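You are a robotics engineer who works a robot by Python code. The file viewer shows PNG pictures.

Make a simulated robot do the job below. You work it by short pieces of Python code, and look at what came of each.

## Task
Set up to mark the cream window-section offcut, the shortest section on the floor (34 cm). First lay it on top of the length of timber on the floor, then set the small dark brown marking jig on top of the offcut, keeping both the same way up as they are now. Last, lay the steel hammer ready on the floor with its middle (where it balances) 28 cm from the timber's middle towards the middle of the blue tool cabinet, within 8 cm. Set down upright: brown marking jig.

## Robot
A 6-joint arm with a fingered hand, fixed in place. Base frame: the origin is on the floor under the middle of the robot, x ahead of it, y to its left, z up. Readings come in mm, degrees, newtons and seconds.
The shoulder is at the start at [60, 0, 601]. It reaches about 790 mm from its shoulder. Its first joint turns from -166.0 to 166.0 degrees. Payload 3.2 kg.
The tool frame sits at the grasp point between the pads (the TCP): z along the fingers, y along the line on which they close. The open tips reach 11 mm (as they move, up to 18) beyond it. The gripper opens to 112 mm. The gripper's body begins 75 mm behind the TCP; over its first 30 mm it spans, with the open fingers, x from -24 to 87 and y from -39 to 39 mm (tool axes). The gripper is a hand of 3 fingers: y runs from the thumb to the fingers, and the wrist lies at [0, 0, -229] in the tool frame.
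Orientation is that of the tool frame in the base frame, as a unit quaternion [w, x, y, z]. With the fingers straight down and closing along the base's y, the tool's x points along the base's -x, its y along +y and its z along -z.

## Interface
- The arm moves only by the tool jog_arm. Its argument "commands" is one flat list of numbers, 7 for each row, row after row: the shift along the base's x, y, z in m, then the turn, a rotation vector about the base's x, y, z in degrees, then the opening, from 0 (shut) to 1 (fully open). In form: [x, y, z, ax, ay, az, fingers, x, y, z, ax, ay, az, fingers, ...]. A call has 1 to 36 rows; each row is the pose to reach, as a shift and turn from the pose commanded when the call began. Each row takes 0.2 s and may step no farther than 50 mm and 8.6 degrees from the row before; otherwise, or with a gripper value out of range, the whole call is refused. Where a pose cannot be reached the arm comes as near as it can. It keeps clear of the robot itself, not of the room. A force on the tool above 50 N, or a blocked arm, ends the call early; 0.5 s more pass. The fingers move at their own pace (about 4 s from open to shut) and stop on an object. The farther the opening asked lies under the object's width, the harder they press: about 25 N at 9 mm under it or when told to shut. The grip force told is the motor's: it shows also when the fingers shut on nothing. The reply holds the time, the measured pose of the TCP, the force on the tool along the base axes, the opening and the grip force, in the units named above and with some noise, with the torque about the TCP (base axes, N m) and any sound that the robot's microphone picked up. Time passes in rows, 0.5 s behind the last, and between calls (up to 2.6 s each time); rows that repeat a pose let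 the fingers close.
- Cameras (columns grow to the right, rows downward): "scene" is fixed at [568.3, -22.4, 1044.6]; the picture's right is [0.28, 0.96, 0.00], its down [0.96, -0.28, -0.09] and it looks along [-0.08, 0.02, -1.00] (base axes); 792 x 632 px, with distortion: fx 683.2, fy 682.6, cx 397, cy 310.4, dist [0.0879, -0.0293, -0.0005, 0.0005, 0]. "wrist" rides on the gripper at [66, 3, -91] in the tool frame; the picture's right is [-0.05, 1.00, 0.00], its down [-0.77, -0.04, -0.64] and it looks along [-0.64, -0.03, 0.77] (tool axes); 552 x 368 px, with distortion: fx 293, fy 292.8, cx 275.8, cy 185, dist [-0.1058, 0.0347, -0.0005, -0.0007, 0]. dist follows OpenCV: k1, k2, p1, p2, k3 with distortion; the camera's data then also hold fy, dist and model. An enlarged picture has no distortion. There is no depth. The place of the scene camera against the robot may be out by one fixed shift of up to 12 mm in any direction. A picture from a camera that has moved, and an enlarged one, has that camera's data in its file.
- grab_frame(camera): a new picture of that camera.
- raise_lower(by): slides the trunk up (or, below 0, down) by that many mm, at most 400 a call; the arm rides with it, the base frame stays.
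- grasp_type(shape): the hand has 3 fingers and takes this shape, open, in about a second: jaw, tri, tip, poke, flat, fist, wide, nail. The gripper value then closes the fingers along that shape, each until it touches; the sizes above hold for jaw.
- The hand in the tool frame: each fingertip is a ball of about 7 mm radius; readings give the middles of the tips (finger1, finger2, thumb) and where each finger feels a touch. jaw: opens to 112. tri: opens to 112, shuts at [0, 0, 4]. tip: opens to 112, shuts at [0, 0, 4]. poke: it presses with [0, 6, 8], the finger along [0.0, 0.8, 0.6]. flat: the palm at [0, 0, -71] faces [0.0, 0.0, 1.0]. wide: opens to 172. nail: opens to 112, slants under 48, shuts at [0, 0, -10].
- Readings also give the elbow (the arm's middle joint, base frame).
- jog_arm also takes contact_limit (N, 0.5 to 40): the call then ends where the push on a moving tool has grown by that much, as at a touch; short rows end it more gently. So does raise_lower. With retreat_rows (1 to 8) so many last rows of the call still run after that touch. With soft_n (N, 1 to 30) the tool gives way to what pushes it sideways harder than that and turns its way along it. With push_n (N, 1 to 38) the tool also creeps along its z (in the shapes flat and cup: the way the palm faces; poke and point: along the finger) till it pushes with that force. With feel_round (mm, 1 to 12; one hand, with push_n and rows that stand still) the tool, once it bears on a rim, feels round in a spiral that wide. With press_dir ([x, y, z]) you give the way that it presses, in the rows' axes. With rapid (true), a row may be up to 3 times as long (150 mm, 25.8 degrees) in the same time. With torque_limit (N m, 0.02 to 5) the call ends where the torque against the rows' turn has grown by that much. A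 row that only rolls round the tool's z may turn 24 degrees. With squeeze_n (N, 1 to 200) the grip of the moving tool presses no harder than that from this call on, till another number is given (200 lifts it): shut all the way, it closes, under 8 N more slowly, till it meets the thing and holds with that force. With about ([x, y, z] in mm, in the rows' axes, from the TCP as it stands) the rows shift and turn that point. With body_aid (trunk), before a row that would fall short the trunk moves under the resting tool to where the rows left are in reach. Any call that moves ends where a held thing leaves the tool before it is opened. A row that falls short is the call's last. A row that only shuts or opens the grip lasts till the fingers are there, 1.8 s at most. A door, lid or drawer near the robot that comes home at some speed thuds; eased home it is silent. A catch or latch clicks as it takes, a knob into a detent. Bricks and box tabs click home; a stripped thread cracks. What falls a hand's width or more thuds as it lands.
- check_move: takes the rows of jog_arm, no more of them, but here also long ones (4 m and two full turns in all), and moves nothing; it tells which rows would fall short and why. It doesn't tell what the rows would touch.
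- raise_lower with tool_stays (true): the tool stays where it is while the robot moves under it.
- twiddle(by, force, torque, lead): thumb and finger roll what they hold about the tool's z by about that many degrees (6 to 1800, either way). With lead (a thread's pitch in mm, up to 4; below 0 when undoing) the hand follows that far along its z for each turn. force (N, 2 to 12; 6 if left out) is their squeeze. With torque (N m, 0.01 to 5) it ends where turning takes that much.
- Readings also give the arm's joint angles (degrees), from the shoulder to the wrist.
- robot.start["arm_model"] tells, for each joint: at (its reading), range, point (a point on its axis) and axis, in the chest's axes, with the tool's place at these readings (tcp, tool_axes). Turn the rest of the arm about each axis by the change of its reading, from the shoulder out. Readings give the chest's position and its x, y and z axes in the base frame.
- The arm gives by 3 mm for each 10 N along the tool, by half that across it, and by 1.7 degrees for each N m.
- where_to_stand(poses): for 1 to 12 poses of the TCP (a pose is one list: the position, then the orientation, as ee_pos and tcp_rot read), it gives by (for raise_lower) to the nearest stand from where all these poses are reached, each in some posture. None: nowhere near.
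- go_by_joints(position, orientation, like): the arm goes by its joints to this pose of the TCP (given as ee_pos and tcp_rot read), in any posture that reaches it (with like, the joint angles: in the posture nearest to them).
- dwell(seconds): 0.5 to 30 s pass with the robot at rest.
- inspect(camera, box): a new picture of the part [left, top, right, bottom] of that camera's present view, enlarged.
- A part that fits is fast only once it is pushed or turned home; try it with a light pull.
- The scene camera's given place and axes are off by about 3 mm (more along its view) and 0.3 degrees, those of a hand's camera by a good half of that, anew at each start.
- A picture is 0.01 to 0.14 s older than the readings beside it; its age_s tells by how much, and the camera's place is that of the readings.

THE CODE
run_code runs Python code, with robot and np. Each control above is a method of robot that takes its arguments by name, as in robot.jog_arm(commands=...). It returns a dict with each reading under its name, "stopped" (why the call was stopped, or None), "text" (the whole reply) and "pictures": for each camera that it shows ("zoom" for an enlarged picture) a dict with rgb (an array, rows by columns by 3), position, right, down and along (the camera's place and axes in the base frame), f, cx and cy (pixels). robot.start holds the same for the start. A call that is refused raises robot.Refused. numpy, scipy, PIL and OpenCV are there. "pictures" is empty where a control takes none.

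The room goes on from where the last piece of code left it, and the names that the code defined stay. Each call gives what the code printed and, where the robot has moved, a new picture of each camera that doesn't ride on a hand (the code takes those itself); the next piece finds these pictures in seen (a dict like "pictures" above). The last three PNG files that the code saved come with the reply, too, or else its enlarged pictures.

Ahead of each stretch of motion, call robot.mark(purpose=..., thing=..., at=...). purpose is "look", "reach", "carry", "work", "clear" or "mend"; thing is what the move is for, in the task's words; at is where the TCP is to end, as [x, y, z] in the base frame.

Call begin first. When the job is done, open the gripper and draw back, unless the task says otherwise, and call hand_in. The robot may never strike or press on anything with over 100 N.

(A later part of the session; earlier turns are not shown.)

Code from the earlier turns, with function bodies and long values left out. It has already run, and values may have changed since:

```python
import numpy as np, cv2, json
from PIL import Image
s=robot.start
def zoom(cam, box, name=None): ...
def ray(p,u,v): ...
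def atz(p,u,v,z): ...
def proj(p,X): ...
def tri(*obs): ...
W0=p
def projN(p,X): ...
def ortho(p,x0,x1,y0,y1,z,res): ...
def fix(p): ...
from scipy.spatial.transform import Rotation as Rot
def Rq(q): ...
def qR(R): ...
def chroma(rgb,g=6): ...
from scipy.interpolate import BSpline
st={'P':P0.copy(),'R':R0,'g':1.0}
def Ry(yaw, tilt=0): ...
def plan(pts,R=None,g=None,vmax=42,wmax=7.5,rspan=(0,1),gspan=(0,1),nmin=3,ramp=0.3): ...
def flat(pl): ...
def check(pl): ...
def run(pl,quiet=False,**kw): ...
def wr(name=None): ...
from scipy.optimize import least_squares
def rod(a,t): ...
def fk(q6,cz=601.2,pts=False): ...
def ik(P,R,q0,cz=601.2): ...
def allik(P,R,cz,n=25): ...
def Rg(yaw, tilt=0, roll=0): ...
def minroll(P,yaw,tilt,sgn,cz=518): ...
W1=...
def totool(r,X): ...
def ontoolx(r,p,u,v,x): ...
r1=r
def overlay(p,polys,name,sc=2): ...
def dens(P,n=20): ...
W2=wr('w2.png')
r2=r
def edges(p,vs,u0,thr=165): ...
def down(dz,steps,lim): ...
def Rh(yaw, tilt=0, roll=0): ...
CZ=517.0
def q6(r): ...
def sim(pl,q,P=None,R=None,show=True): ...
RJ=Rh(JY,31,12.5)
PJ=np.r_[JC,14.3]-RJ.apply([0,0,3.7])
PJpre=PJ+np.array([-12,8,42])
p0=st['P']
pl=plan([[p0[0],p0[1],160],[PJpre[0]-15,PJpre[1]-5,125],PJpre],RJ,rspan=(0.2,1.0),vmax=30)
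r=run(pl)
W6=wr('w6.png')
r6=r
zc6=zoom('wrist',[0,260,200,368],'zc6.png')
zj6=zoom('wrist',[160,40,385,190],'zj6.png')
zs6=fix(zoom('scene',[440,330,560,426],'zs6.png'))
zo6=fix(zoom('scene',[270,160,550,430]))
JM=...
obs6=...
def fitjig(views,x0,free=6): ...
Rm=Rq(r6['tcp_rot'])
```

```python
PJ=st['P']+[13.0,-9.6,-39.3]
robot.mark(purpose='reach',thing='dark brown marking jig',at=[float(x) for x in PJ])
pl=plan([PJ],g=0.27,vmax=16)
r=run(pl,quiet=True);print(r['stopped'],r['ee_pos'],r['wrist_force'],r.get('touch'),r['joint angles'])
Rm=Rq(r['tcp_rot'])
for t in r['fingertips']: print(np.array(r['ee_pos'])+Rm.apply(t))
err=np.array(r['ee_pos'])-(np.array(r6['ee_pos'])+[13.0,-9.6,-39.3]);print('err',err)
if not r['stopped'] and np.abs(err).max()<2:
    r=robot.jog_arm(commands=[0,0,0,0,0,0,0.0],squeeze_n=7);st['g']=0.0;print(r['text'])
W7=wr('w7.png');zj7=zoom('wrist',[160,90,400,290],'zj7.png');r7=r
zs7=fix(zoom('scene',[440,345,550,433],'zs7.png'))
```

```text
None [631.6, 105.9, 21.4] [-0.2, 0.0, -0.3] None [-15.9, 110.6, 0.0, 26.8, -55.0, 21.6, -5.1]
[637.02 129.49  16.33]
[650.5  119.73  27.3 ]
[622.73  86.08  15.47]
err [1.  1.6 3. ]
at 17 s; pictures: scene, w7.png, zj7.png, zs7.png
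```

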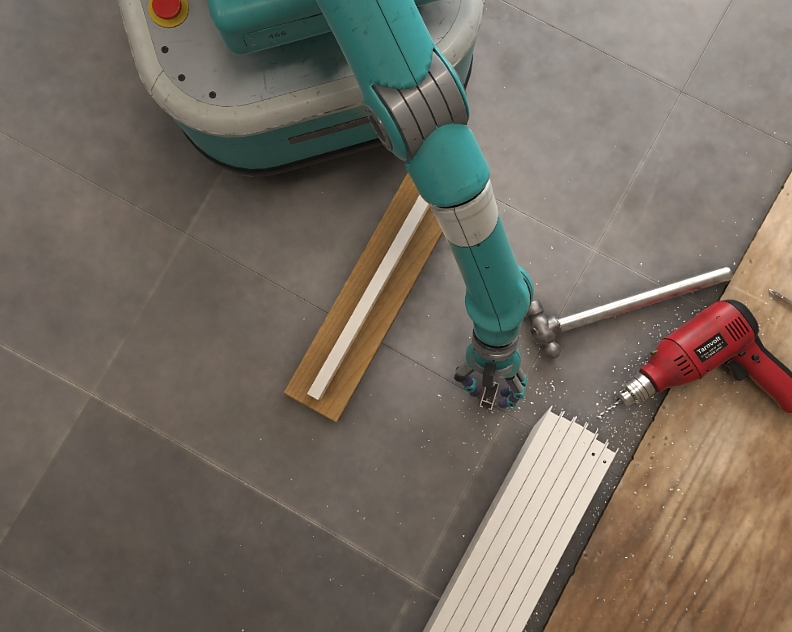

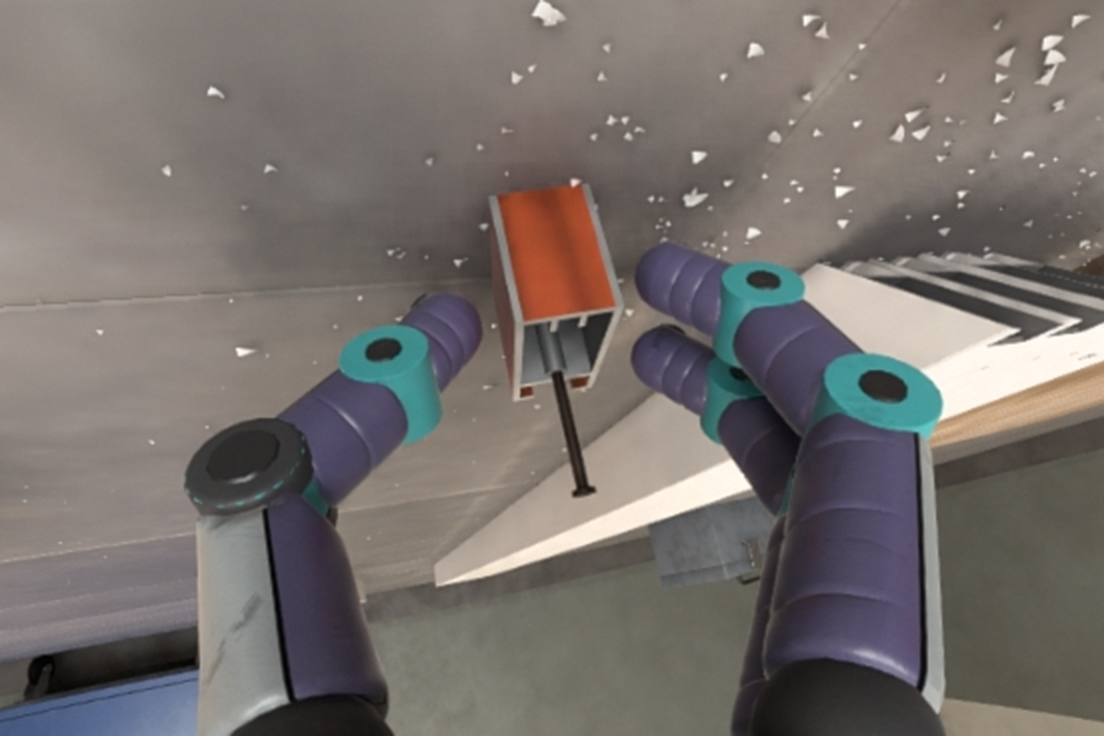

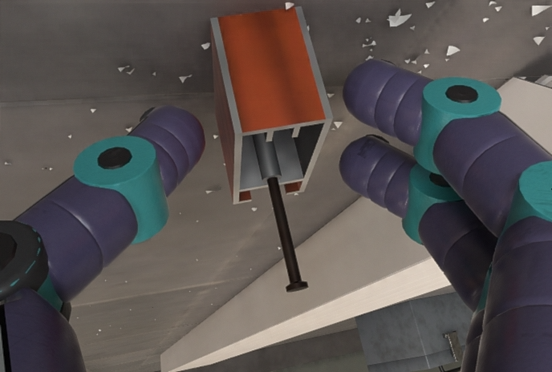

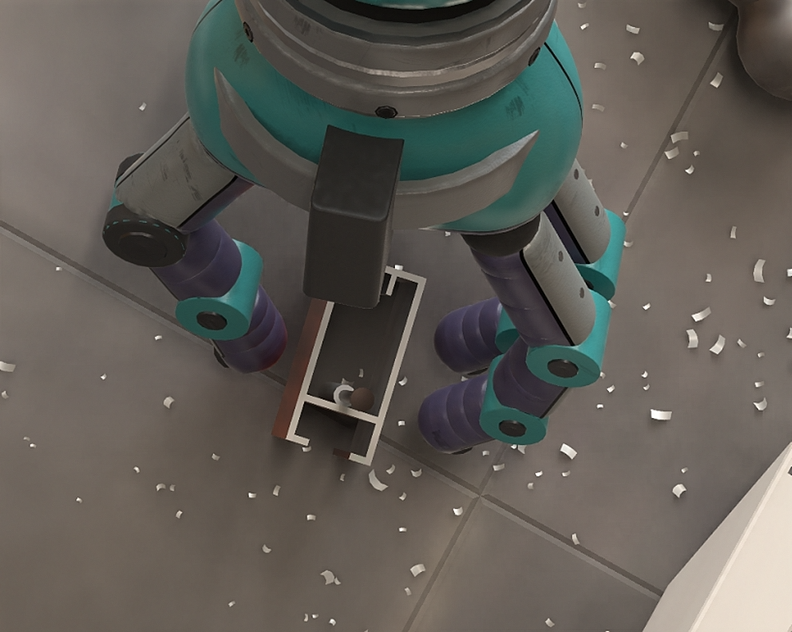

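```python
obs7={'rb_r':(210,18),'rb_l':(302,6.5),'rt_r':(235,134.5),'rt_l':(333,120.5),'ft_r':(233,204.5),'ft_l':(306,193.5),'screw':(296.5,287)}
x7,e=fitjig([(zj7,obs7)],np.array([633,105,0,-33.5,0,0.]));print(x7,e)
print(fitjig([(zj7,obs7)],np.array([633,105,0,-33.5,0,0.]),4))
Rj=Rot.from_euler('ZYX',x7[3:],degrees=True)
for n,a,b in [('f1',(466,337),(374,92)),('f2',(450,421),(367,165)),('th',(253,340),(168,143))]:
    X,e=tri((zs7,*a),(zj7,*b));print(n,X,e,Rj.inv().apply(X-x7[:3]))
print('cam in tool',totool(r7,zj7['position']),zj7['position']-zj6['position'])
```

```text
[633.96 103.71   2.02 -33.34  -0.59   0.44] 2.520773073031478
(array([633.49, 103.76,   2.06, -33.52]), np.float64(2.8386525779609713))
f1 [635.42 128.59  18.93] [0.49, 0.49] [-12.29  21.72  16.88]
f2 [650.22 119.21  28.19] [0.46, 0.46] [ 5.33 22.08 25.95]
th [623.38  85.84  16.74] [1.09, 1.09] [  1.13 -20.63  14.87]
cam in tool [ 65.22   1.49 -91.75] [ 15.1  -9.7 -36.9]
at 17 s; pictures: none, as the robot has not moved
```

```python
d=np.array([0.9,-1.3,-4.0])
pl=dict(rows=[list(d/1000)+[0,0,0,0.27],list(d/1000)+[0,0,0,0.0]],P=st['P']+d,R=st['R'],g=0.0)
r=run(pl,squeeze_n=7)
W8=wr();zj8=zoom('wrist',[160,90,400,290],'zj8.png');r8=r
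zs8=fix(zoom('scene',[440,345,550,433],'zs8.png'))
```

```text
stopped: None
clock: 18.3
ee_pos: [632.1, 103.9, 15.2]
tcp_rot: [0.285, 0.25, 0.925, 0.022]
wrist_force: [-0.7, 0.0, 0.2]
moment: [0.04, 0.01, 0.01]
finger_gap: 14.7
gripper_force: 5.0
shape: jaw
fingertips: [[9.1, 13.8, 3.9], [-10.1, 13.7, 4.0], [0.5, -13.6, 3.2]]
touch: [[10.0, 9.4, 3.0], [-10.4, 9.0, 2.8], [-0.7, -9.1, 4.3]]
joint angles: [-15.8, 114.4, 0.0, 19.8, -49.2, 24.0, -12.7]
elbow: [304.3, 68.4, 365.1]
joints allow a turn about the tool's z of: [190.0, -160.0]
trunk travel left (down, up): [-1.0, 589.0]
chest position: [0.4, 0.6, 516.2]
chest axes: [[1.0, 0.0, 0.0], [0.0, 1.0, -0.0001], [0.0, 0.0001, 1.0]]
at 18 s; pictures: scene, zj8.png, zs8.png
```

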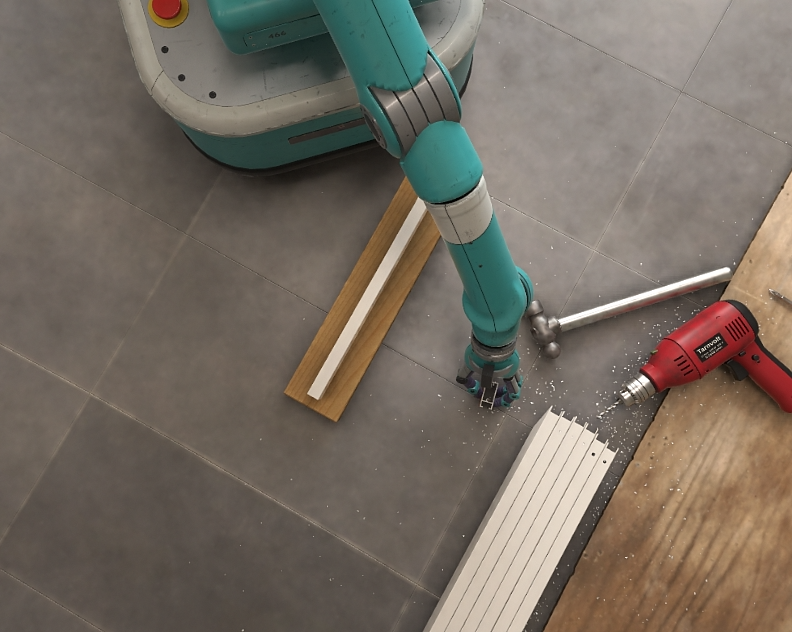

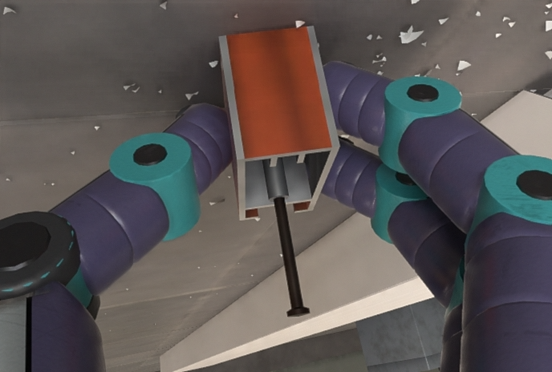

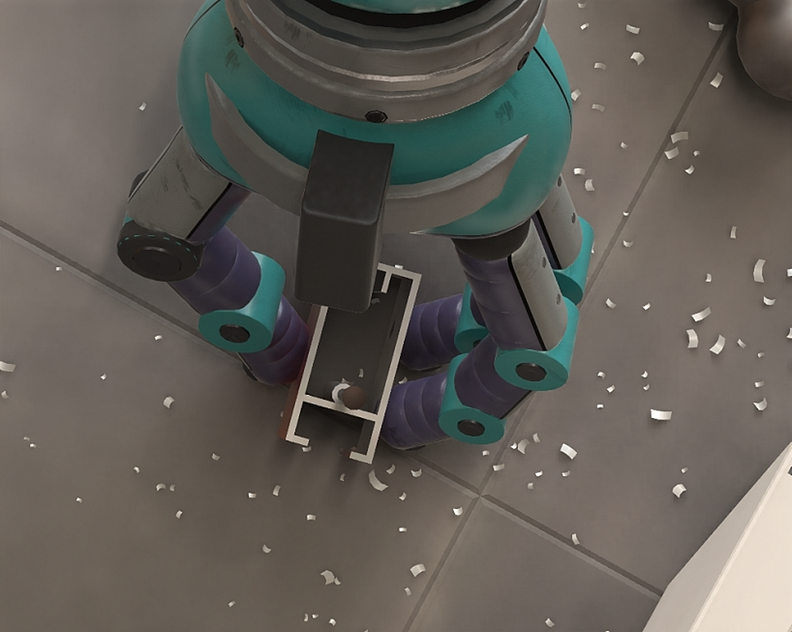

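```python
obs8={'rb_r':(219,37),'rb_l':(314,26),'rt_r':(237,160),'rt_l':(339,147),'ft_r':(240,221),'ft_l':(314,211),'screw':(297.5,312)}
x8,e=fitjig([(zj8,obs8)],np.array([633,105,0,-33.5,0,0.]));print(x8,e)
def camR(p): return Rot.from_matrix(np.array([p['right'],p['down'],p['along']]).T)
for rr,pp in [(s,W0),(r1,W1),(r2,W2),(r6,W6),(r7,W7),(r8,W8)]:
    print(totool(rr,pp['position']),(Rq(rr['tcp_rot']).inv()*camR(pp)).as_euler('ZYX',degrees=True))
Image.fromarray(zo6['rgb']).save('zo6.png')
ze1=fix(zoom('scene',[275,365,355,429],'ze1.png'));ze2=fix(zoom('scene',[390,160,470,224],'ze2.png'))
```

```text
[633.53 105.97   2.34 -31.45   0.05   3.47] 2.078143050982362
[ 68.    3.3 -92.6] [ 92.7    0.02 -39.53]
[ 65.84   1.51 -93.79] [ 92.75  -0.06 -39.39]
[ 67.31   2.39 -92.1 ] [ 92.59   0.06 -39.4 ]
[ 66.29   2.51 -93.17] [ 92.56  -0.01 -39.49]
[ 65.22   1.49 -91.75] [ 92.52  -0.04 -39.53]
[ 65.98   3.68 -93.71] [ 92.69  -0.02 -39.36]
at 18 s; pictures: zo6.png, ze1.png, ze2.png
```

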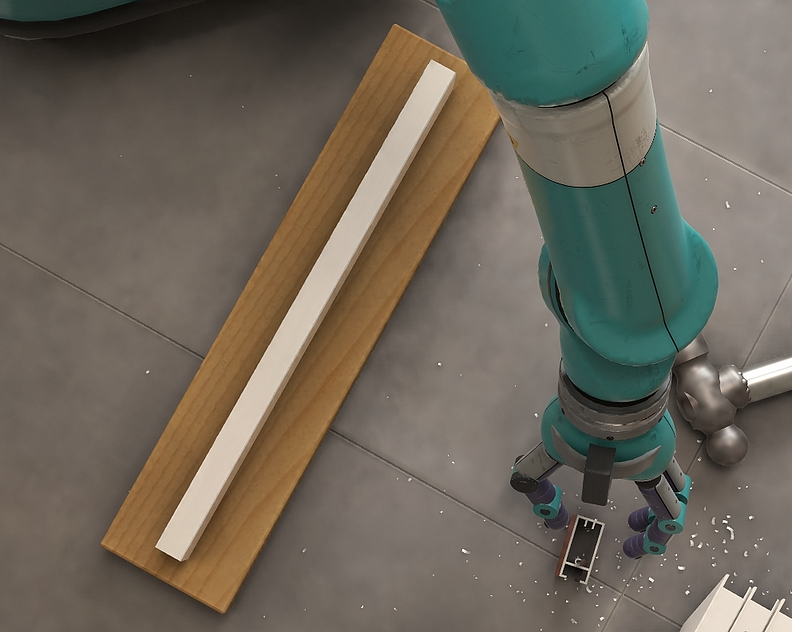

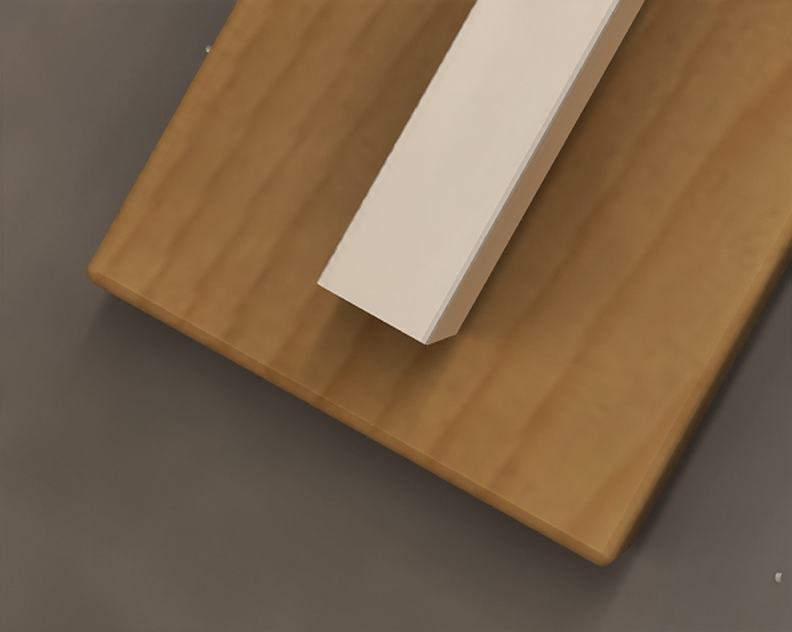

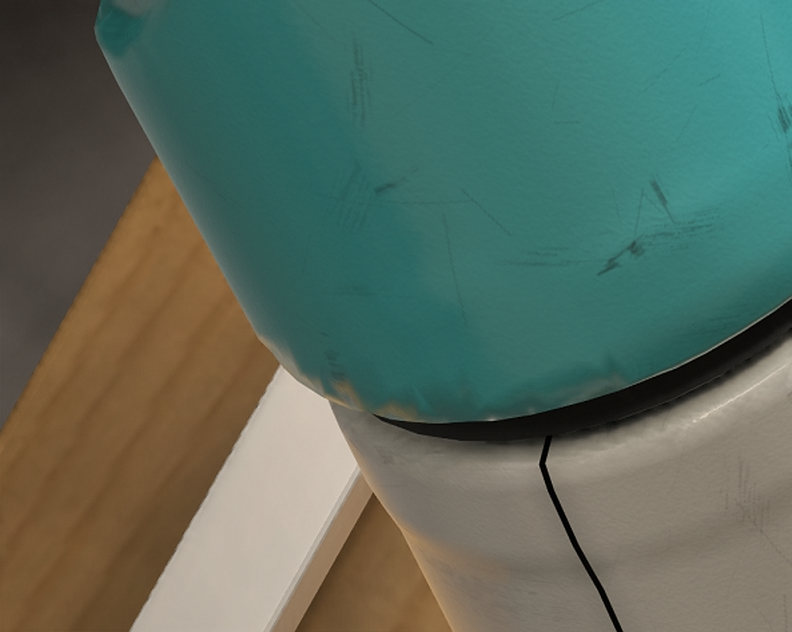

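```python
O2=np.array([atz(zo6,*q,78) for q in [(155.5,546),(182,561),(454,72),(432,59.5)]])
O2[0]=atz(ze1,317,283,78);O2[1]=atz(ze1,427,344,78)
dO=(O2[0]+O2[1]-O2[2]-O2[3]);OY2=np.degrees(np.arctan2(dO[1],dO[0]));OC2=O2.mean(0)
print(O2,OC2,OY2,[np.linalg.norm(O2[i]-O2[(i+1)%4]) for i in range(4)])
CAMP=np.array([66.4,2.5,-92.0]);CAMR=Rot.from_euler('ZYX',[92.63,-0.01,-39.45],degrees=True)
def inhand(p,x):
    Rc=camR(p);Rj=Rot.from_euler('ZYX',x[3:],degrees=True)
    return CAMP+CAMR.apply(Rc.inv().apply(x[:3]-p['position'])),CAMR*Rc.inv()*Rj
jp,jR=inhand(zj8,x8);print(jp,jR.as_euler('ZYX',degrees=True))
def handfor(Pj,Rj):
    R=Rj*jR.inv();return np.array(Pj)-R.apply(jp),R
PP,RP=handfor(OC2,Rot.from_euler('z',OY2,degrees=True));print(PP)
def ikpos(P,w,q0):
    o=least_squares(lambda a: fk(np.r_[a,w],CZ)[0]-P,q0[:3]);return np.r_[o.x,w]
def planq(Q,Pend,Rend,g=None,vmax=30,wmax=6,jmax=12,ramp=0.3,gspan=(0,1)):
    Q=np.array(Q);k=min(2,len(Q)-1);kn=np.r_[[0]*k,np.linspace(0,1,len(Q)-k+1),[1]*k]
    D=BSpline(kn,Q,k)(np.linspace(0,1,301));F=[fk(q,CZ) for q in D]
    dp=np.linalg.norm(np.diff([f[0] for f in F],axis=0),axis=1)
    Rs=Rot.from_matrix([f[1] for f in F]);dr=np.degrees((Rs[1:]*Rs[:-1].inv()).magnitude())
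    cost=np.r_[0,np.cumsum(np.maximum.reduce([dp/vmax,dr/wmax,np.abs(np.diff(D,axis=0)).max(1)/jmax]))]
    n=int(np.ceil(cost[-1]/(1-ramp)));t=np.linspace(0,1,2001);v=np.minimum(1,np.minimum(t,1-t)/ramp);c=np.cumsum(v);c/=c[-1]
    g=st['g'] if g is None else g;rows=[];qs=[]
    for i in range(1,n+1):
        ci=np.interp(i/n,t,c)*cost[-1];q=np.array([np.interp(ci,cost,D[:,j]) for j in range(6)]);P,M=fk(q,CZ);qs.append(q)
        gi=st['g']+(g-st['g'])*np.clip((i/n-gspan[0])/(gspan[1]-gspan[0]),0,1)
        rows.append(list((P-st['P'])/1000)+list((Rot.from_matrix(M)*st['R'].inv()).as_rotvec(degrees=True))+[gi])
    return dict(rows=rows,P=np.array(Pend,float),R=Rend,g=g,qs=qs)
def show(pl):
    for row,q in zip(pl['rows'],pl['qs']): print(st['P']+1000*np.array(row[:3]),np.array(row[3:7]),q)
qa,e=ik(st['P'],st['R'],q6(r8),CZ);print(qa,e)
qb=ikpos(st['P']+[-8,0,50],[-45,8,-14],qa)
PPre=PP+[0,0,16]
qd,e=ik(PPre,RP,[-6,77,116,35,-53,-47],CZ);print(qd,e)
qc,e=ik(PPre+[12,8,45],RP,qd,CZ)
qm=ikpos(np.array([565,60,150.]),[-10,-20,-30],qb)
pl=planq([qa,qb,qm,qc,qd],PPre,RP);show(pl);check(pl)
```

```text
[[ 557.1  -146.13   78.  ]
 [ 569.7  -133.42   78.  ]
 [ 328.45  107.36   78.  ]
 [ 317.19   96.56   78.  ]] [443.11 -18.91  78.  ] -45.13765420841751 [np.float64(17.900321966972825), np.float64(340.8418685193639), np.float64(15.601611031551013), np.float64(341.25659115184186)]
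[ 6.87 -1.01 12.94] [-175.24  -30.79  170.42]
[441.92 -18.95  92.64]
[-15.45 113.31  21.85 -50.39  22.81 -11.15] 2.4876189068234675e-13
[ -8.45  74.12 116.46  42.4  -47.6  -54.14] 2.7838150753256346e-13
[633.21 102.23  17.36] [0.1  0.17 0.25 0.  ] [-15.33 112.63  22.92 -50.2   22.31 -11.25]
[634.07 102.65  21.25] [0.45 0.66 0.98 0.  ] [-14.99 110.62  26.1  -49.59  20.79 -11.57]
[634.45 103.12  28.13] [1.14 1.48 2.11 0.  ] [-14.4  107.28  31.39 -48.42  18.22 -12.16]
[632.79 103.25  38.6 ] [2.36 2.57 3.49 0.  ] [-13.54 102.66  38.79 -46.38  14.51 -13.17]
[627.2  102.39  53.51] [4.32 3.79 4.85 0.  ] [-12.35  96.81  48.31 -42.98   9.51 -14.81]
[616.37  99.44  73.18] [7.15 4.76 5.62 0.  ] [-10.81  90.05  59.55 -37.62   3.21 -17.33]
[602.16  93.05  95.24] [10.36  4.89  5.11  0.  ] [ -9.04  83.43  70.95 -30.23  -3.75 -20.75]
[586.43  82.97 116.74] [13.15  4.    3.17  0.  ] [ -7.34  77.55  81.68 -20.9  -10.92 -25.09]
[567.39  72.03 133.58] [14.51  2.64  0.4   0.  ] [ -6.39  72.79  91.59  -9.72 -17.99 -30.59]
[547.84  60.11 143.05] [13.91  1.42 -2.65  0.  ] [ -6.3   69.68  99.45   1.69 -24.03 -36.44]
[527.39  46.44 146.77] [11.56  0.7  -5.73  0.  ] [ -6.85  67.85 105.68  13.09 -29.21 -42.48]
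[505.14  30.45 146.5 ] [ 7.8   0.62 -8.69  0.  ] [ -7.78  67.01 110.72  24.29 -33.86 -48.44]
[483.31  13.13 143.12] [  3.7    1.01 -11.12   0.  ] [ -8.47  67.18 114.45  33.23 -38.12 -52.84]
[465.65  -1.35 136.76] [  0.36   1.54 -12.73   0.  ] [ -8.8   68.34 116.57  38.98 -41.66 -55.17]
[453.18 -11.38 127.69] [ -1.78   1.94 -13.61   0.  ] [ -8.83  70.22 117.3   41.91 -44.43 -55.74]
[446.03 -16.61 118.  ] [ -2.68   2.13 -13.93   0.  ] [ -8.67  72.23 117.09  42.69 -46.31 -55.18]
[442.81 -18.53 111.06] [ -2.85   2.18 -13.99   0.  ] [ -8.51  73.63 116.65  42.55 -47.3  -54.44]
[441.92 -18.95 108.64] [ -2.85   2.18 -13.99   0.  ] [ -8.45  74.12 116.46  42.4  -47.6  -54.14]
18 rows: every row is in reach
fingertips at the last pose, as now bent (base frame): [[446.0, -2.0, 101.0], [458.0, -14.0, 111.0], [434.0, -29.0, 103.0]]
at 18 s; pictures: scene
```

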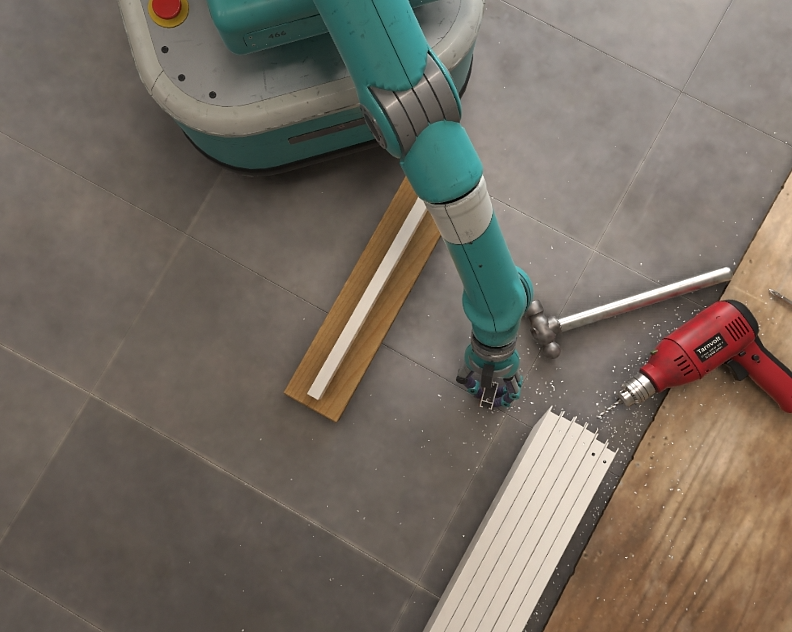

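```python
robot.mark(purpose='carry',thing='dark brown marking jig',at=[float(x) for x in PP])
r=run(pl);r9=r
W9=wr('w9.png');zj9=zoom('wrist',[160,90,400,290],'zj9.png')
zs9=fix(zoom('scene',[315,250,425,338],'zs9.png'))
```

```text
stopped: None
clock: 22.2
ee_pos: [440.2, -17.0, 107.3]
tcp_rot: [0.274, 0.352, 0.894, -0.037]
wrist_force: [0.1, -0.1, 0.2]
moment: [0.03, 0.01, 0.02]
finger_gap: 14.5
gripper_force: 5.2
shape: jaw
fingertips: [[9.1, 13.8, 3.9], [-10.4, 15.8, 3.9], [0.5, -13.6, 3.2]]
touch: [[9.3, 8.3, 3.8], [-10.1, 9.7, 3.3], [0.5, -9.8, 3.9]]
joint angles: [-8.5, 74.6, 0.0, 116.5, 42.1, -48.1, -53.4]
elbow: [351.1, 45.9, 562.4]
joints allow a turn about the tool's z of: [220.0, -110.0]
trunk travel left (down, up): [-1.0, 589.0]
chest position: [0.4, 0.6, 516.2]
chest axes: [[1.0, 0.0, 0.0], [0.0, 1.0, -0.0001], [0.0, 0.0001, 1.0]]
at 22 s; pictures: scene, w9.png, zj9.png, zs9.png
```

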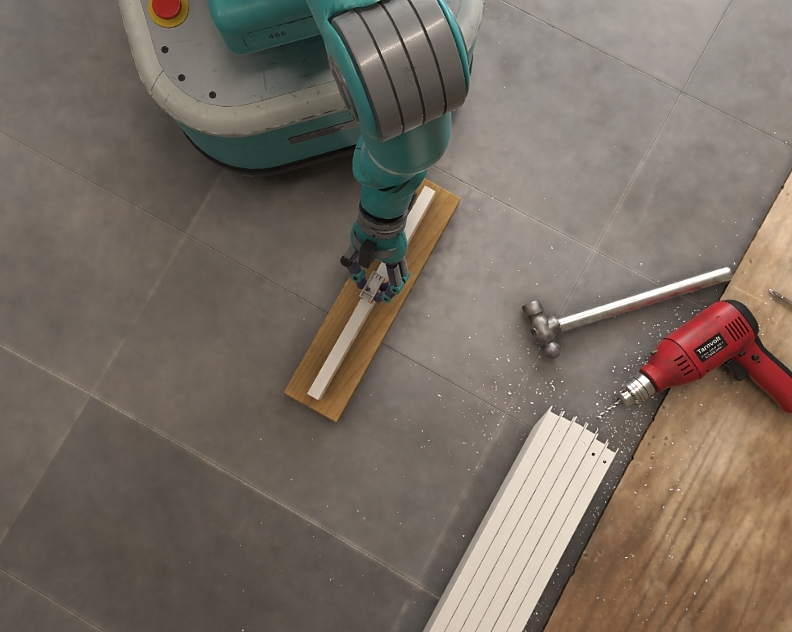

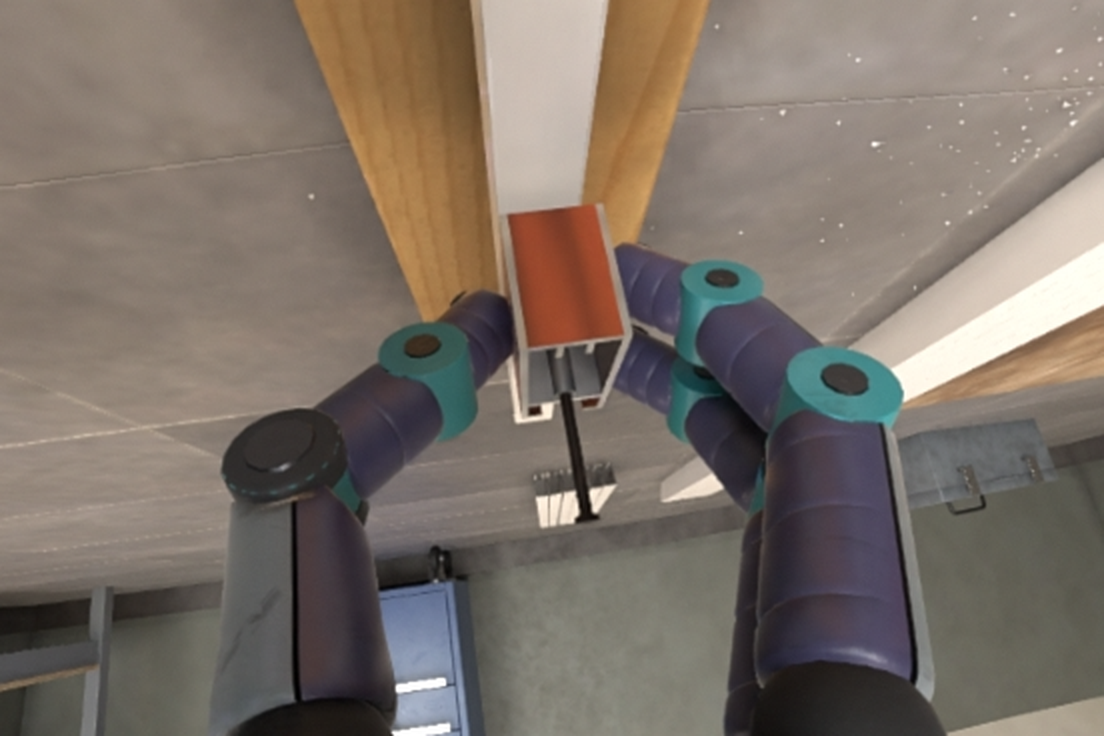

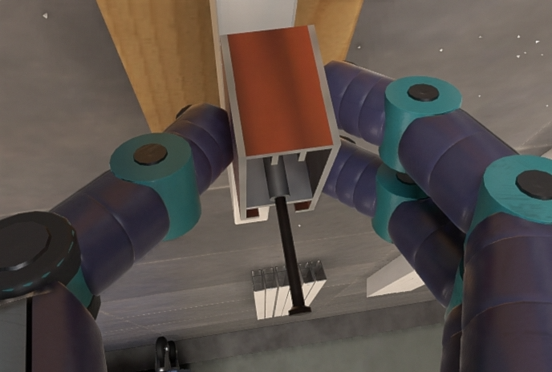

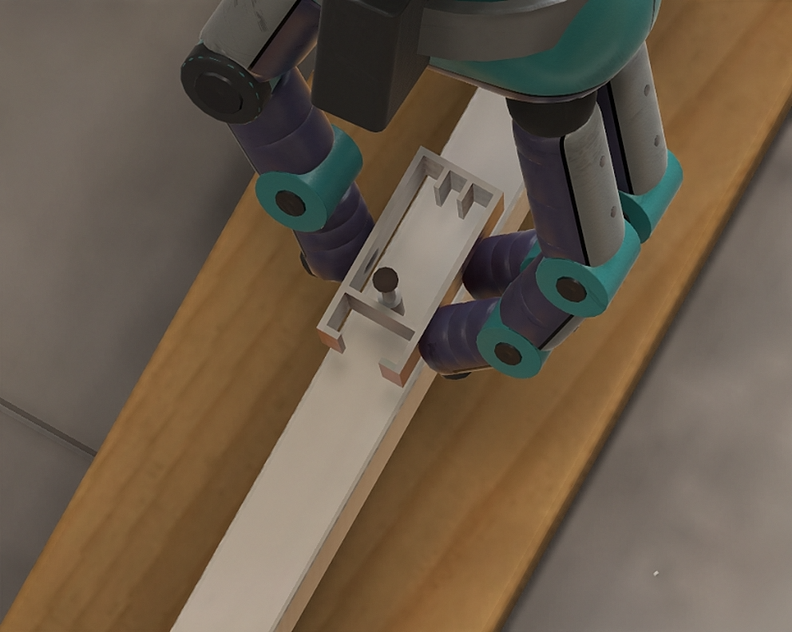

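```python
zc9=zoom('wrist',[140,255,310,368],'zc9.png')
obs9={'rb_r':(220.5,36),'rb_l':(315,24.5),'rt_r':(240,158.5),'rt_l':(341,145.5),'ft_r':(241,220),'ft_l':(315,210),'screw':(299.5,311)}
obs9s={'rt_r':(421,147),'rt_l':(503,192),'ft_r':(317,328),'ft_l':(398,374),'screw':(385,279)}
x9,e=fitjig([(zj9,obs9)],np.array([443,-19,94,-45,0,0.]));print(x9,e)
x9b,e=fitjig([(zj9,obs9),(zs9,obs9s)],x9);print(x9b,e)
u=np.array([np.cos(np.radians(OY2)),np.sin(np.radians(OY2)),0]);nl=np.array([-u[1],u[0],0])
print('jig lateral wrist',(x9[:3]-OC2)@nl,'both',(x9b[:3]-OC2)@nl)
for zt_ in (117,119):
    J=np.array([atz(zs9,*obs9s[k],zt_) for k in ('rt_r','rt_l','ft_r','ft_l')]);print('scene',(J-OC2)@nl,(J-OC2)@u,(atz(zs9,385,279,zt_+25)-OC2)@nl)
print('offcut scene',[(atz(zs9,*q,78)-OC2)@nl for q in [(170,631),(272,631),(478,88),(325,357)]])
zo9=zoom('wrist',[180,0,370,127],'zo9.png')
print(totool(r9,zj9['position']))
```

```text
[441.04 -18.5   92.45 -45.34   0.04  -0.18] 1.7781798309833903
[440.71 -17.89  92.68 -45.21  -0.05  -0.76] 4.871573064366089
jig lateral wrist -1.1790198902536597 both -0.9865038046938186
scene [-8.79  9.09 -9.11  8.65] [-22.54 -22.58  17.37  17.55] -0.015950697777345126
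scene [-8.59  9.26 -8.9   8.82] [-22.31 -22.36  17.51  17.69] 0.17441243505876017
offcut scene [np.float64(-8.96989825633063), np.float64(8.593141036783692), np.float64(-8.653584234879064), np.float64(-8.883400522511623)]
[ 65.58   0.87 -91.78]
at 22 s; pictures: zc9.png, zo9.png
```

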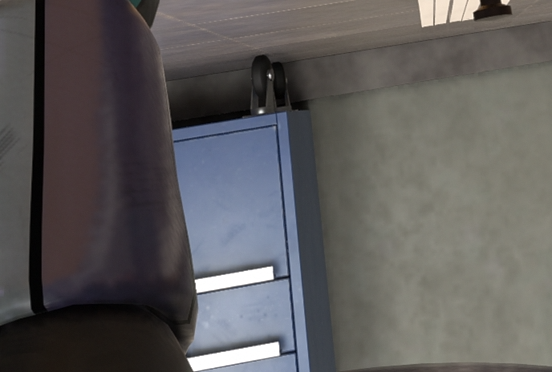

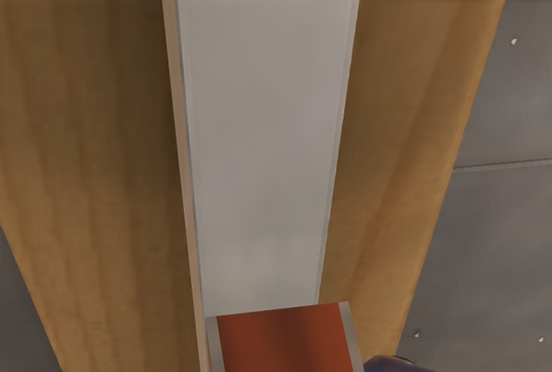

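```python
for z in (78,79,80): print(z,[round(float((atz(zo9,*q,z)-OC2)@nl),2) for q in [(176,0),(204,316),(358,0),(319,303)]])
r=down(0,[3,7,10,12,13.2,14.2,15.2,16.2,17.2,18.2],1.5);r10=r
zj10=zoom('wrist',[160,90,400,290],'zj10.png')
zs10=fix(zoom('scene',[315,250,425,338],'zs10.png'))
```

```text
78 [-9.79, -9.84, 7.94, 8.11]
79 [-9.83, -9.88, 7.66, 7.82]
80 [-9.88, -9.93, 7.37, 7.53]
stopped: stopped in row 8: the force on the tool changed by as much as was asked; the commanded pose now lies on the row's line, as far along as the tool got
clock: 24.4
ee_pos: [441.6, -17.8, 94.1]
tcp_rot: [0.274, 0.352, 0.894, -0.037]
wrist_force: [-0.4, 0.8, 1.0]
moment: [-0.02, 0.01, -0.05]
finger_gap: 14.9
gripper_force: 5.7
shape: jaw
fingertips: [[11.5, 14.3, 3.3], [-10.4, 15.8, 3.9], [-0.1, -13.6, 2.9]]
touch: [[9.9, 9.7, 4.4], [-10.1, 9.9, 3.9], [-0.3, -8.6, 3.9]]
joint angles: [-8.7, 77.3, 0.0, 113.8, 42.1, -48.2, -53.3]
elbow: [350.6, 45.2, 550.0]
joints allow a turn about the tool's z of: [220.0, -120.0]
trunk travel left (down, up): [-1.0, 589.0]
chest position: [0.4, 0.6, 516.2]
chest axes: [[1.0, 0.0, 0.0001], [0.0, 1.0, -0.0001], [-0.0001, 0.0001, 1.0]]
stopped in row 8: the force on the tool changed by as much as was asked; the commanded pose now lies on the row's line, as far along as the tool got
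at 24 s; pictures: scene, zj10.png, zs10.png
```

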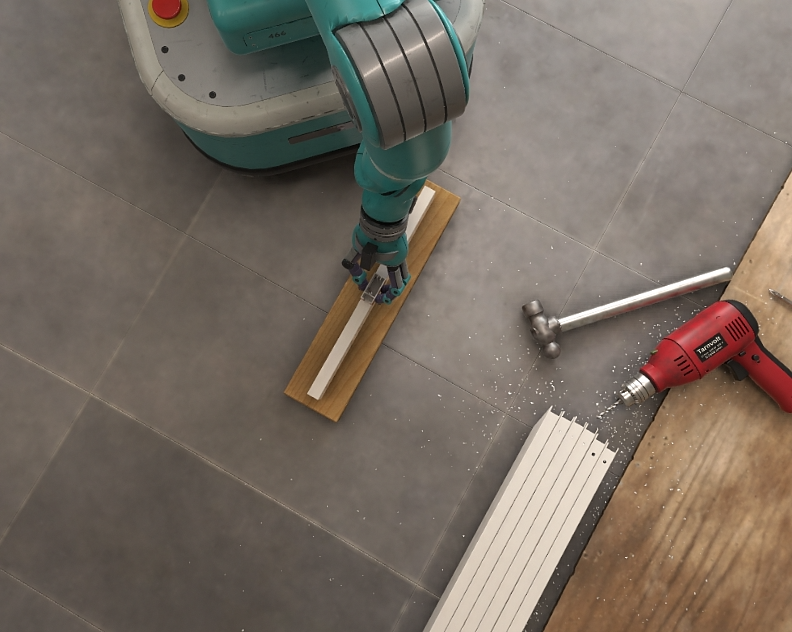

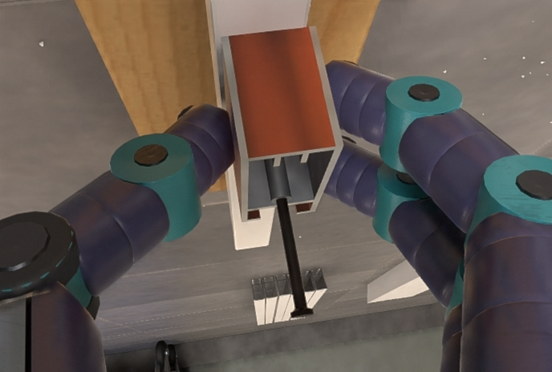

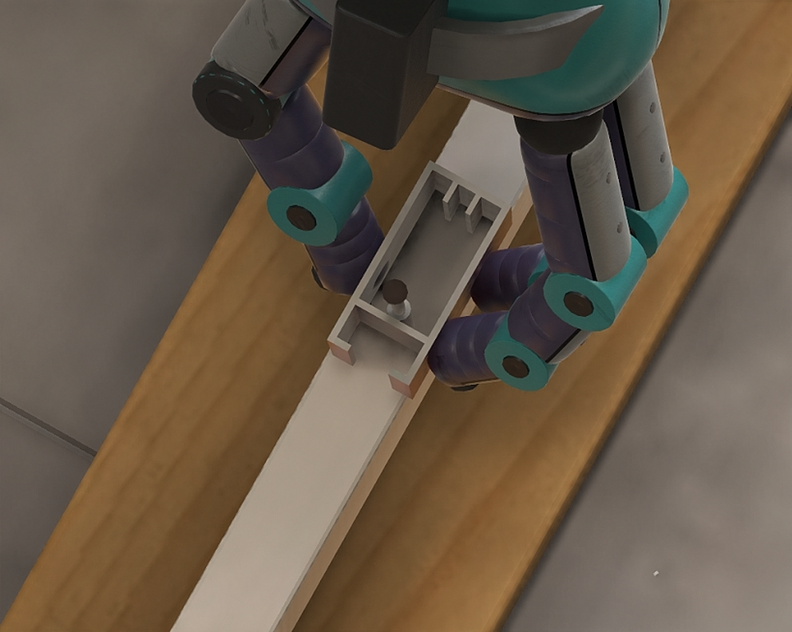

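```python
st['P']=np.array([PPre[0],PPre[1],94.3]);st['R']=RP
for n,p,uv in [('castor A',zc6,(60,230)),('castor B',zc9,(261,55)),('castor B rear',zc9,(276,62)),('front corner',zc9,(287,112)),('rear corner',zc9,(309,110)),('wall',zc9,(400,40)),('wall2',zc9,(180,79))]:
    o,d=ray(p,*uv);print(n,o,round(np.degrees(np.arctan2(d[1],d[0])),2),round(np.degrees(np.arcsin(d[2])),2),atz(p,*uv,0))
HY=-90.7;HG=np.array([561.3,278,14.0])
for tilt in (-12,-15,-18,-21,-24):
    for roll in (16,17,18,19,20,22):
        R=Rh(HY,tilt,roll);P=HG-R.apply([0,0,3.7])
        q,e=ik(P,R,[-27,112,22,5,26,10],CZ)
        if e<0.1: print(tilt,roll,q,allik(P,R,CZ,8)[0][-1]);
```

```text
castor A [521.5 157.2 102.1] -70.12 -2.22 [ 1415.61 -2315.83     0.  ]
castor B [358.7  47.4 151.3] -53.62 -4.23 [ 1573.13 -1600.74     0.  ]
castor B rear [358.7  47.4 151.3] -52.76 -3.69 [ 1777.34 -1818.73     0.  ]
front corner [358.7  47.4 151.3] -52.37 -0.74 [ 7540.85 -9267.9      0.  ]
rear corner [358.7  47.4 151.3] -51.06 -0.65 [  8708.22 -10285.92      0.  ]
wall [358.7  47.4 151.3] -45.07 -3.89 [ 1931.8  -1529.57     0.  ]
wall2 [358.7  47.4 151.3] -58.42 -3.51 [ 1650.53 -2053.76     0.  ]
-12 22 [-29.53 109.39  25.97  -9.51  22.89  30.02] [-29.53 109.39  25.97  -9.51  22.89  30.02]
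-15 19 [-27.6  112.66  18.26   0.65  29.55  16.67] [ -27.58  116.82    9.4  -164.    -34.99 -145.59]
-15 20 [-27.85 109.94  24.66   1.95  24.21  18.17] [-27.85 109.94  24.66   1.95  24.21  18.17]
-15 22 [-28.37 107.49  31.15   1.74  17.42  22.09] [-28.37 107.49  31.15   1.74  17.42  22.09]
-18 18 [-26.17 111.85  20.58  10.22  28.08   8.23] [-26.17 111.85  20.58  10.22  28.08   8.23]
-18 19 [-26.42 109.62  25.93  12.89  23.43   7.95] [ -26.41  109.64   25.89 -155.27  -23.47 -160.19]
-18 20 [-26.68 108.27  29.43  14.87  19.89   7.85] [-26.68 108.27  29.43  14.87  19.89   7.85]
-18 22 [-27.21 106.51  34.45  18.34  13.96   7.63] [ -27.2   106.51   34.43 -154.65  -13.98 -165.36]
-21 17 [-24.74 112.4   20.09  18.43  28.95  -0.06] [-24.74 112.4   20.09  18.43  28.95  -0.06]
-21 18 [-24.99 109.99  25.82  22.79  24.27  -2.11] [-24.99 109.99  25.82  22.79  24.27  -2.11]
-21 19 [-25.25 108.57  29.46  26.48  20.79  -3.98] [-25.25 108.57  29.46  26.48  20.79  -3.98]
-21 20 [-25.5  107.53  32.29  30.26  17.78  -6.16] [-25.5  107.53  32.29  30.26  17.78  -6.16]
-21 22 [-26.04 106.07  36.68  39.58  12.58 -12.58] [-26.04 106.07  36.68  39.58  12.58 -12.58]
-24 16 [-23.32 115.64  13.94  22.02  33.39  -5.27] [-23.32 115.64  13.94  22.02  33.39  -5.27]
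-24 17 [-23.56 111.08  24.24  30.28  26.53 -10.45] [-23.56 111.08  24.24  30.28  26.53 -10.45]
-24 18 [-23.81 109.41  28.41  35.33  23.   -13.73] [-23.81 109.41  28.41  35.33  23.   -13.73]
-24 19 [-24.07 108.24  31.52  40.39  20.09 -17.28] [-24.07 108.24  31.52  40.39  20.09 -17.28]
-24 20 [-24.33 107.34  34.06  45.93  17.55 -21.44] [-24.33 107.34  34.06  45.93  17.55 -21.44]
-24 22 [-24.87 106.03  38.12  59.83  13.33 -32.92] [-24.87 106.03  38.12  59.83  13.33 -32.92]
at 24 s; pictures: none, as the robot has not moved
```

```python
robot.mark(purpose='clear',thing='dark brown marking jig',at=[float(x) for x in st['P']])
r=robot.jog_arm(commands=[0,0,0,0,0,0,0.38]);st['g']=0.38
print(r['finger_gap'],r['fingertips'],r['ee_pos'],r['wrist_force'],r.get('touch'))
zj11=zoom('wrist',[160,90,400,290],'zj11.png')
zs11=fix(zoom('scene',[315,250,425,338],'zs11.png'))
RH=Rh(HY,-19,19);PH=HG-RH.apply([0,0,3.7]);PHpre=PH+[-3,-10,42]
qa,e=ik(st['P'],st['R'],q6(r),CZ)
qb,e=ik(st['P']+[-12,12,50],st['R'],qa,CZ)
qb2=ikpos(st['P']+[-8,35,95],qb[3:]+[-3,8,6],qb)
qd,e=ik(PHpre,RH,[-26,100,45,20,15,0],CZ);print(qd,e)
qc=ikpos(PHpre+[-18,-40,75],qd[3:]+[2,-8,-6],qd)
pl=planq([qa,qb,qb2,qc,qd],PHpre,RH,vmax=36,wmax=7,ramp=0.25);show(pl);check(pl)
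for row in pl['rows'][:9]:
    P=st['P']+1000*np.array(row[:3]);R=Rot.from_rotvec(row[3:6],degrees=True)*st['R']
    print([np.array([(X-OC2)@u,(X-OC2)@nl,X[2]]).round(0) for X in P+R.apply(r['fingertips'])])
```

```text
41.8 [[9.5, 28.0, 4.9], [-10.1, 27.8, 5.0], [0.1, -29.6, 4.1]] [441.6, -17.8, 94.1] [-0.1, -1.2, 0.1] None
[-25.09  94.02  52.32  40.8   12.99 -16.  ] 7.032934818103798e-13
[441.28 -17.82  98.61] [ 0.01 -0.   -0.01  0.38] [ -8.69  76.09 114.91  42.47 -48.01 -53.63]
[439.25 -14.4  111.45] [ 0.11 -0.02 -0.09  0.38] [ -9.41  73.57 117.33  42.96 -47.79 -53.41]
[435.82  -8.31 132.71] [ 0.69 -0.13 -0.52  0.38] [-10.54  69.29 121.14  43.51 -47.02 -52.75]
[432.91   2.32 161.96] [ 2.98 -0.53 -2.23  0.38] [-11.87  63.02 125.6   43.28 -44.41 -50.72]
[443.14  20.96 173.47] [ 8.07 -1.13 -6.67  0.38] [-13.17  60.01 124.35  42.21 -38.43 -46.77]
[459.52  43.04 168.54] [ 13.13  -1.36 -11.43   0.38] [-14.65  60.75 119.25  41.99 -32.27 -43.11]
[476.53  67.97 160.79] [ 18.27  -1.22 -16.1    0.38] [-16.18  62.43 113.2   41.98 -26.09 -39.54]
[492.91  95.61 152.45] [ 23.51  -0.68 -20.64   0.38] [-17.74  64.6  106.66  42.09 -19.9  -36.02]
[508.16 125.77 144.17] [ 28.82   0.29 -25.01   0.38] [-19.31  67.16  99.72  42.25 -13.69 -32.51]
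[522.35 157.22 134.84] [ 34.05   1.63 -29.06   0.38] [-20.79  70.35  92.19  42.32  -7.65 -29.03]
[535.04 188.66 123.55] [ 39.02   3.27 -32.72   0.38] [-22.15  74.31  83.98  42.25  -1.88 -25.64]
[545.89 219.24 108.66] [ 43.74   5.15 -36.01   0.38] [-23.38  79.36  74.76  42.03   3.62 -22.27]
[553.13 243.74  90.79] [ 47.57   6.87 -38.55   0.38] [-24.29  84.99  65.53  41.63   8.14 -19.38]
[556.27 258.31  74.31] [ 50.     8.01 -40.09   0.38] [-24.8   89.83  58.25  41.21  11.04 -17.41]
[557.03 265.02  63.17] [ 51.26   8.58 -40.86   0.38] [-25.03  92.96  53.79  40.91  12.54 -16.33]
[557.08 266.88  59.31] [ 51.64   8.74 -41.08   0.38] [-25.09  94.02  52.32  40.8   12.99 -16.  ]
16 rows: every row is in reach
fingertips at the last pose, as now bent (base frame): [[585.0, 276.0, 66.0], [584.0, 257.0, 60.0], [530.0, 273.0, 46.0]]
[array([-10.,  28.,  93.]), array([  7.,  28., 103.]), array([  2., -29.,  91.])]
[array([-13.,  29., 106.]), array([  3.,  29., 116.]), array([ -2., -28., 104.])]
[array([-20.,  31., 127.]), array([ -3.,  30., 137.]), array([ -9., -26., 125.])]
[array([-29.,  37., 158.]), array([-12.,  35., 167.]), array([-19., -21., 153.])]
[array([-33.,  58., 172.]), array([-15.,  54., 180.]), array([-28.,   0., 163.])]
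[array([-34.,  85., 169.]), array([-17.,  80., 176.]), array([-35.,  28., 156.])]
[array([-38., 115., 163.]), array([-20., 108., 169.]), array([-44.,  59., 147.])]
[array([-43., 146., 156.]), array([-26., 137., 160.]), array([-55.,  92., 138.])]
[array([-51., 177., 149.]), array([-35., 167., 151.]), array([-68., 125., 129.])]
at 26 s; pictures: scene, zj11.png, zs11.png
```

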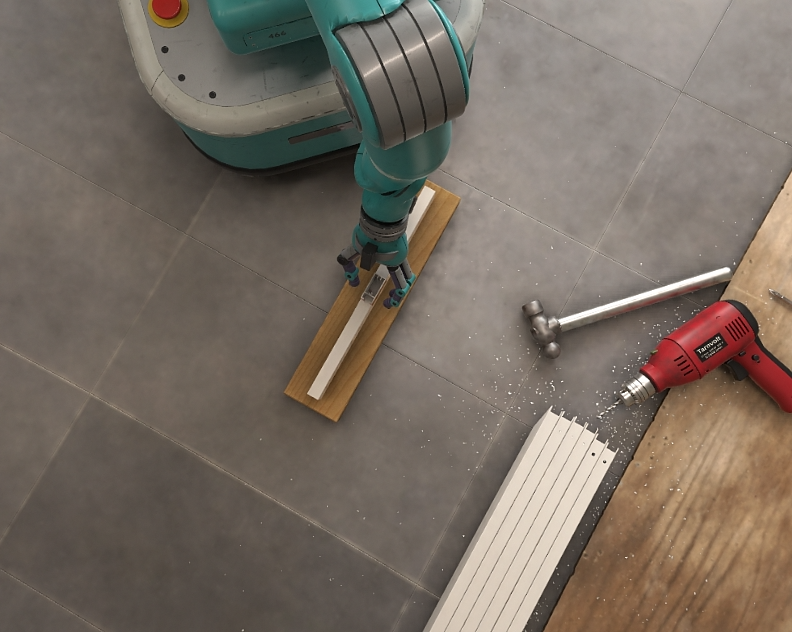

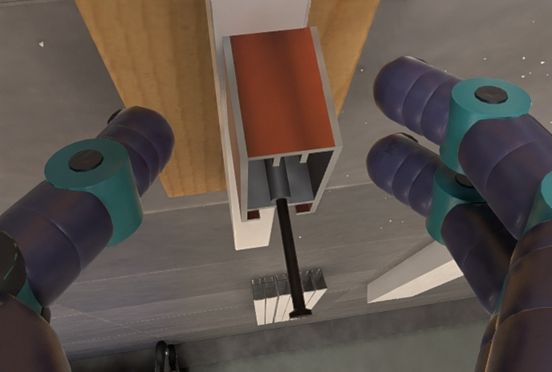

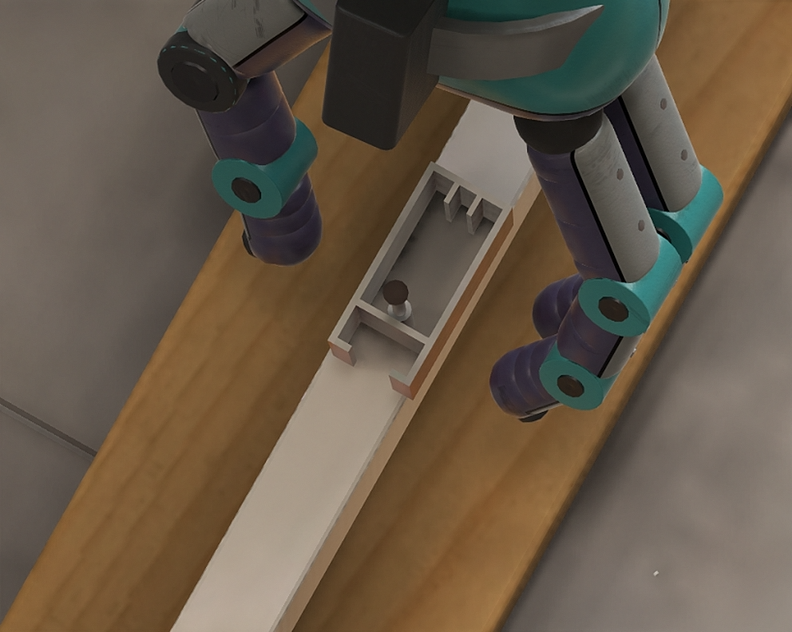

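```python
pl=planq([qa,qb,qb2,qc,qd],PHpre,RH,g=0.33,gspan=(0.5,0.8),vmax=36,wmax=7,ramp=0.25)
robot.mark(purpose='reach',thing='steel hammer',at=[float(x) for x in PH])
r=run(pl);r12=r
W12=wr('w12.png');zh12=zoom('wrist',[140,110,420,330],'zh12.png')
zs12=fix(zoom('scene',[510,255,660,375],'zs12.png'))
```

```text
stopped: None
clock: 29.3
ee_pos: [556.7, 269.7, 57.3]
tcp_rot: [0.003, 0.711, 0.664, 0.23]
wrist_force: [-0.1, 0.8, 0.2]
moment: [0.01, 0.0, -0.02]
finger_gap: 38.4
gripper_force: 0.1
shape: jaw
fingertips: [[9.4, 25.2, 3.9], [-9.3, 24.3, 3.8], [-0.3, -25.7, 3.6]]
joint angles: [-25.4, 94.7, 0.0, 51.4, 39.5, 12.9, -14.3]
elbow: [324.2, 126.5, 460.8]
joints allow a turn about the tool's z of: [190.0, -160.0]
trunk travel left (down, up): [-1.0, 589.0]
chest position: [0.4, 0.6, 516.2]
chest axes: [[1.0, 0.0, 0.0], [0.0, 1.0, -0.0001], [0.0, 0.0001, 1.0]]
at 29 s; pictures: scene, w12.png, zh12.png, zs12.png
```

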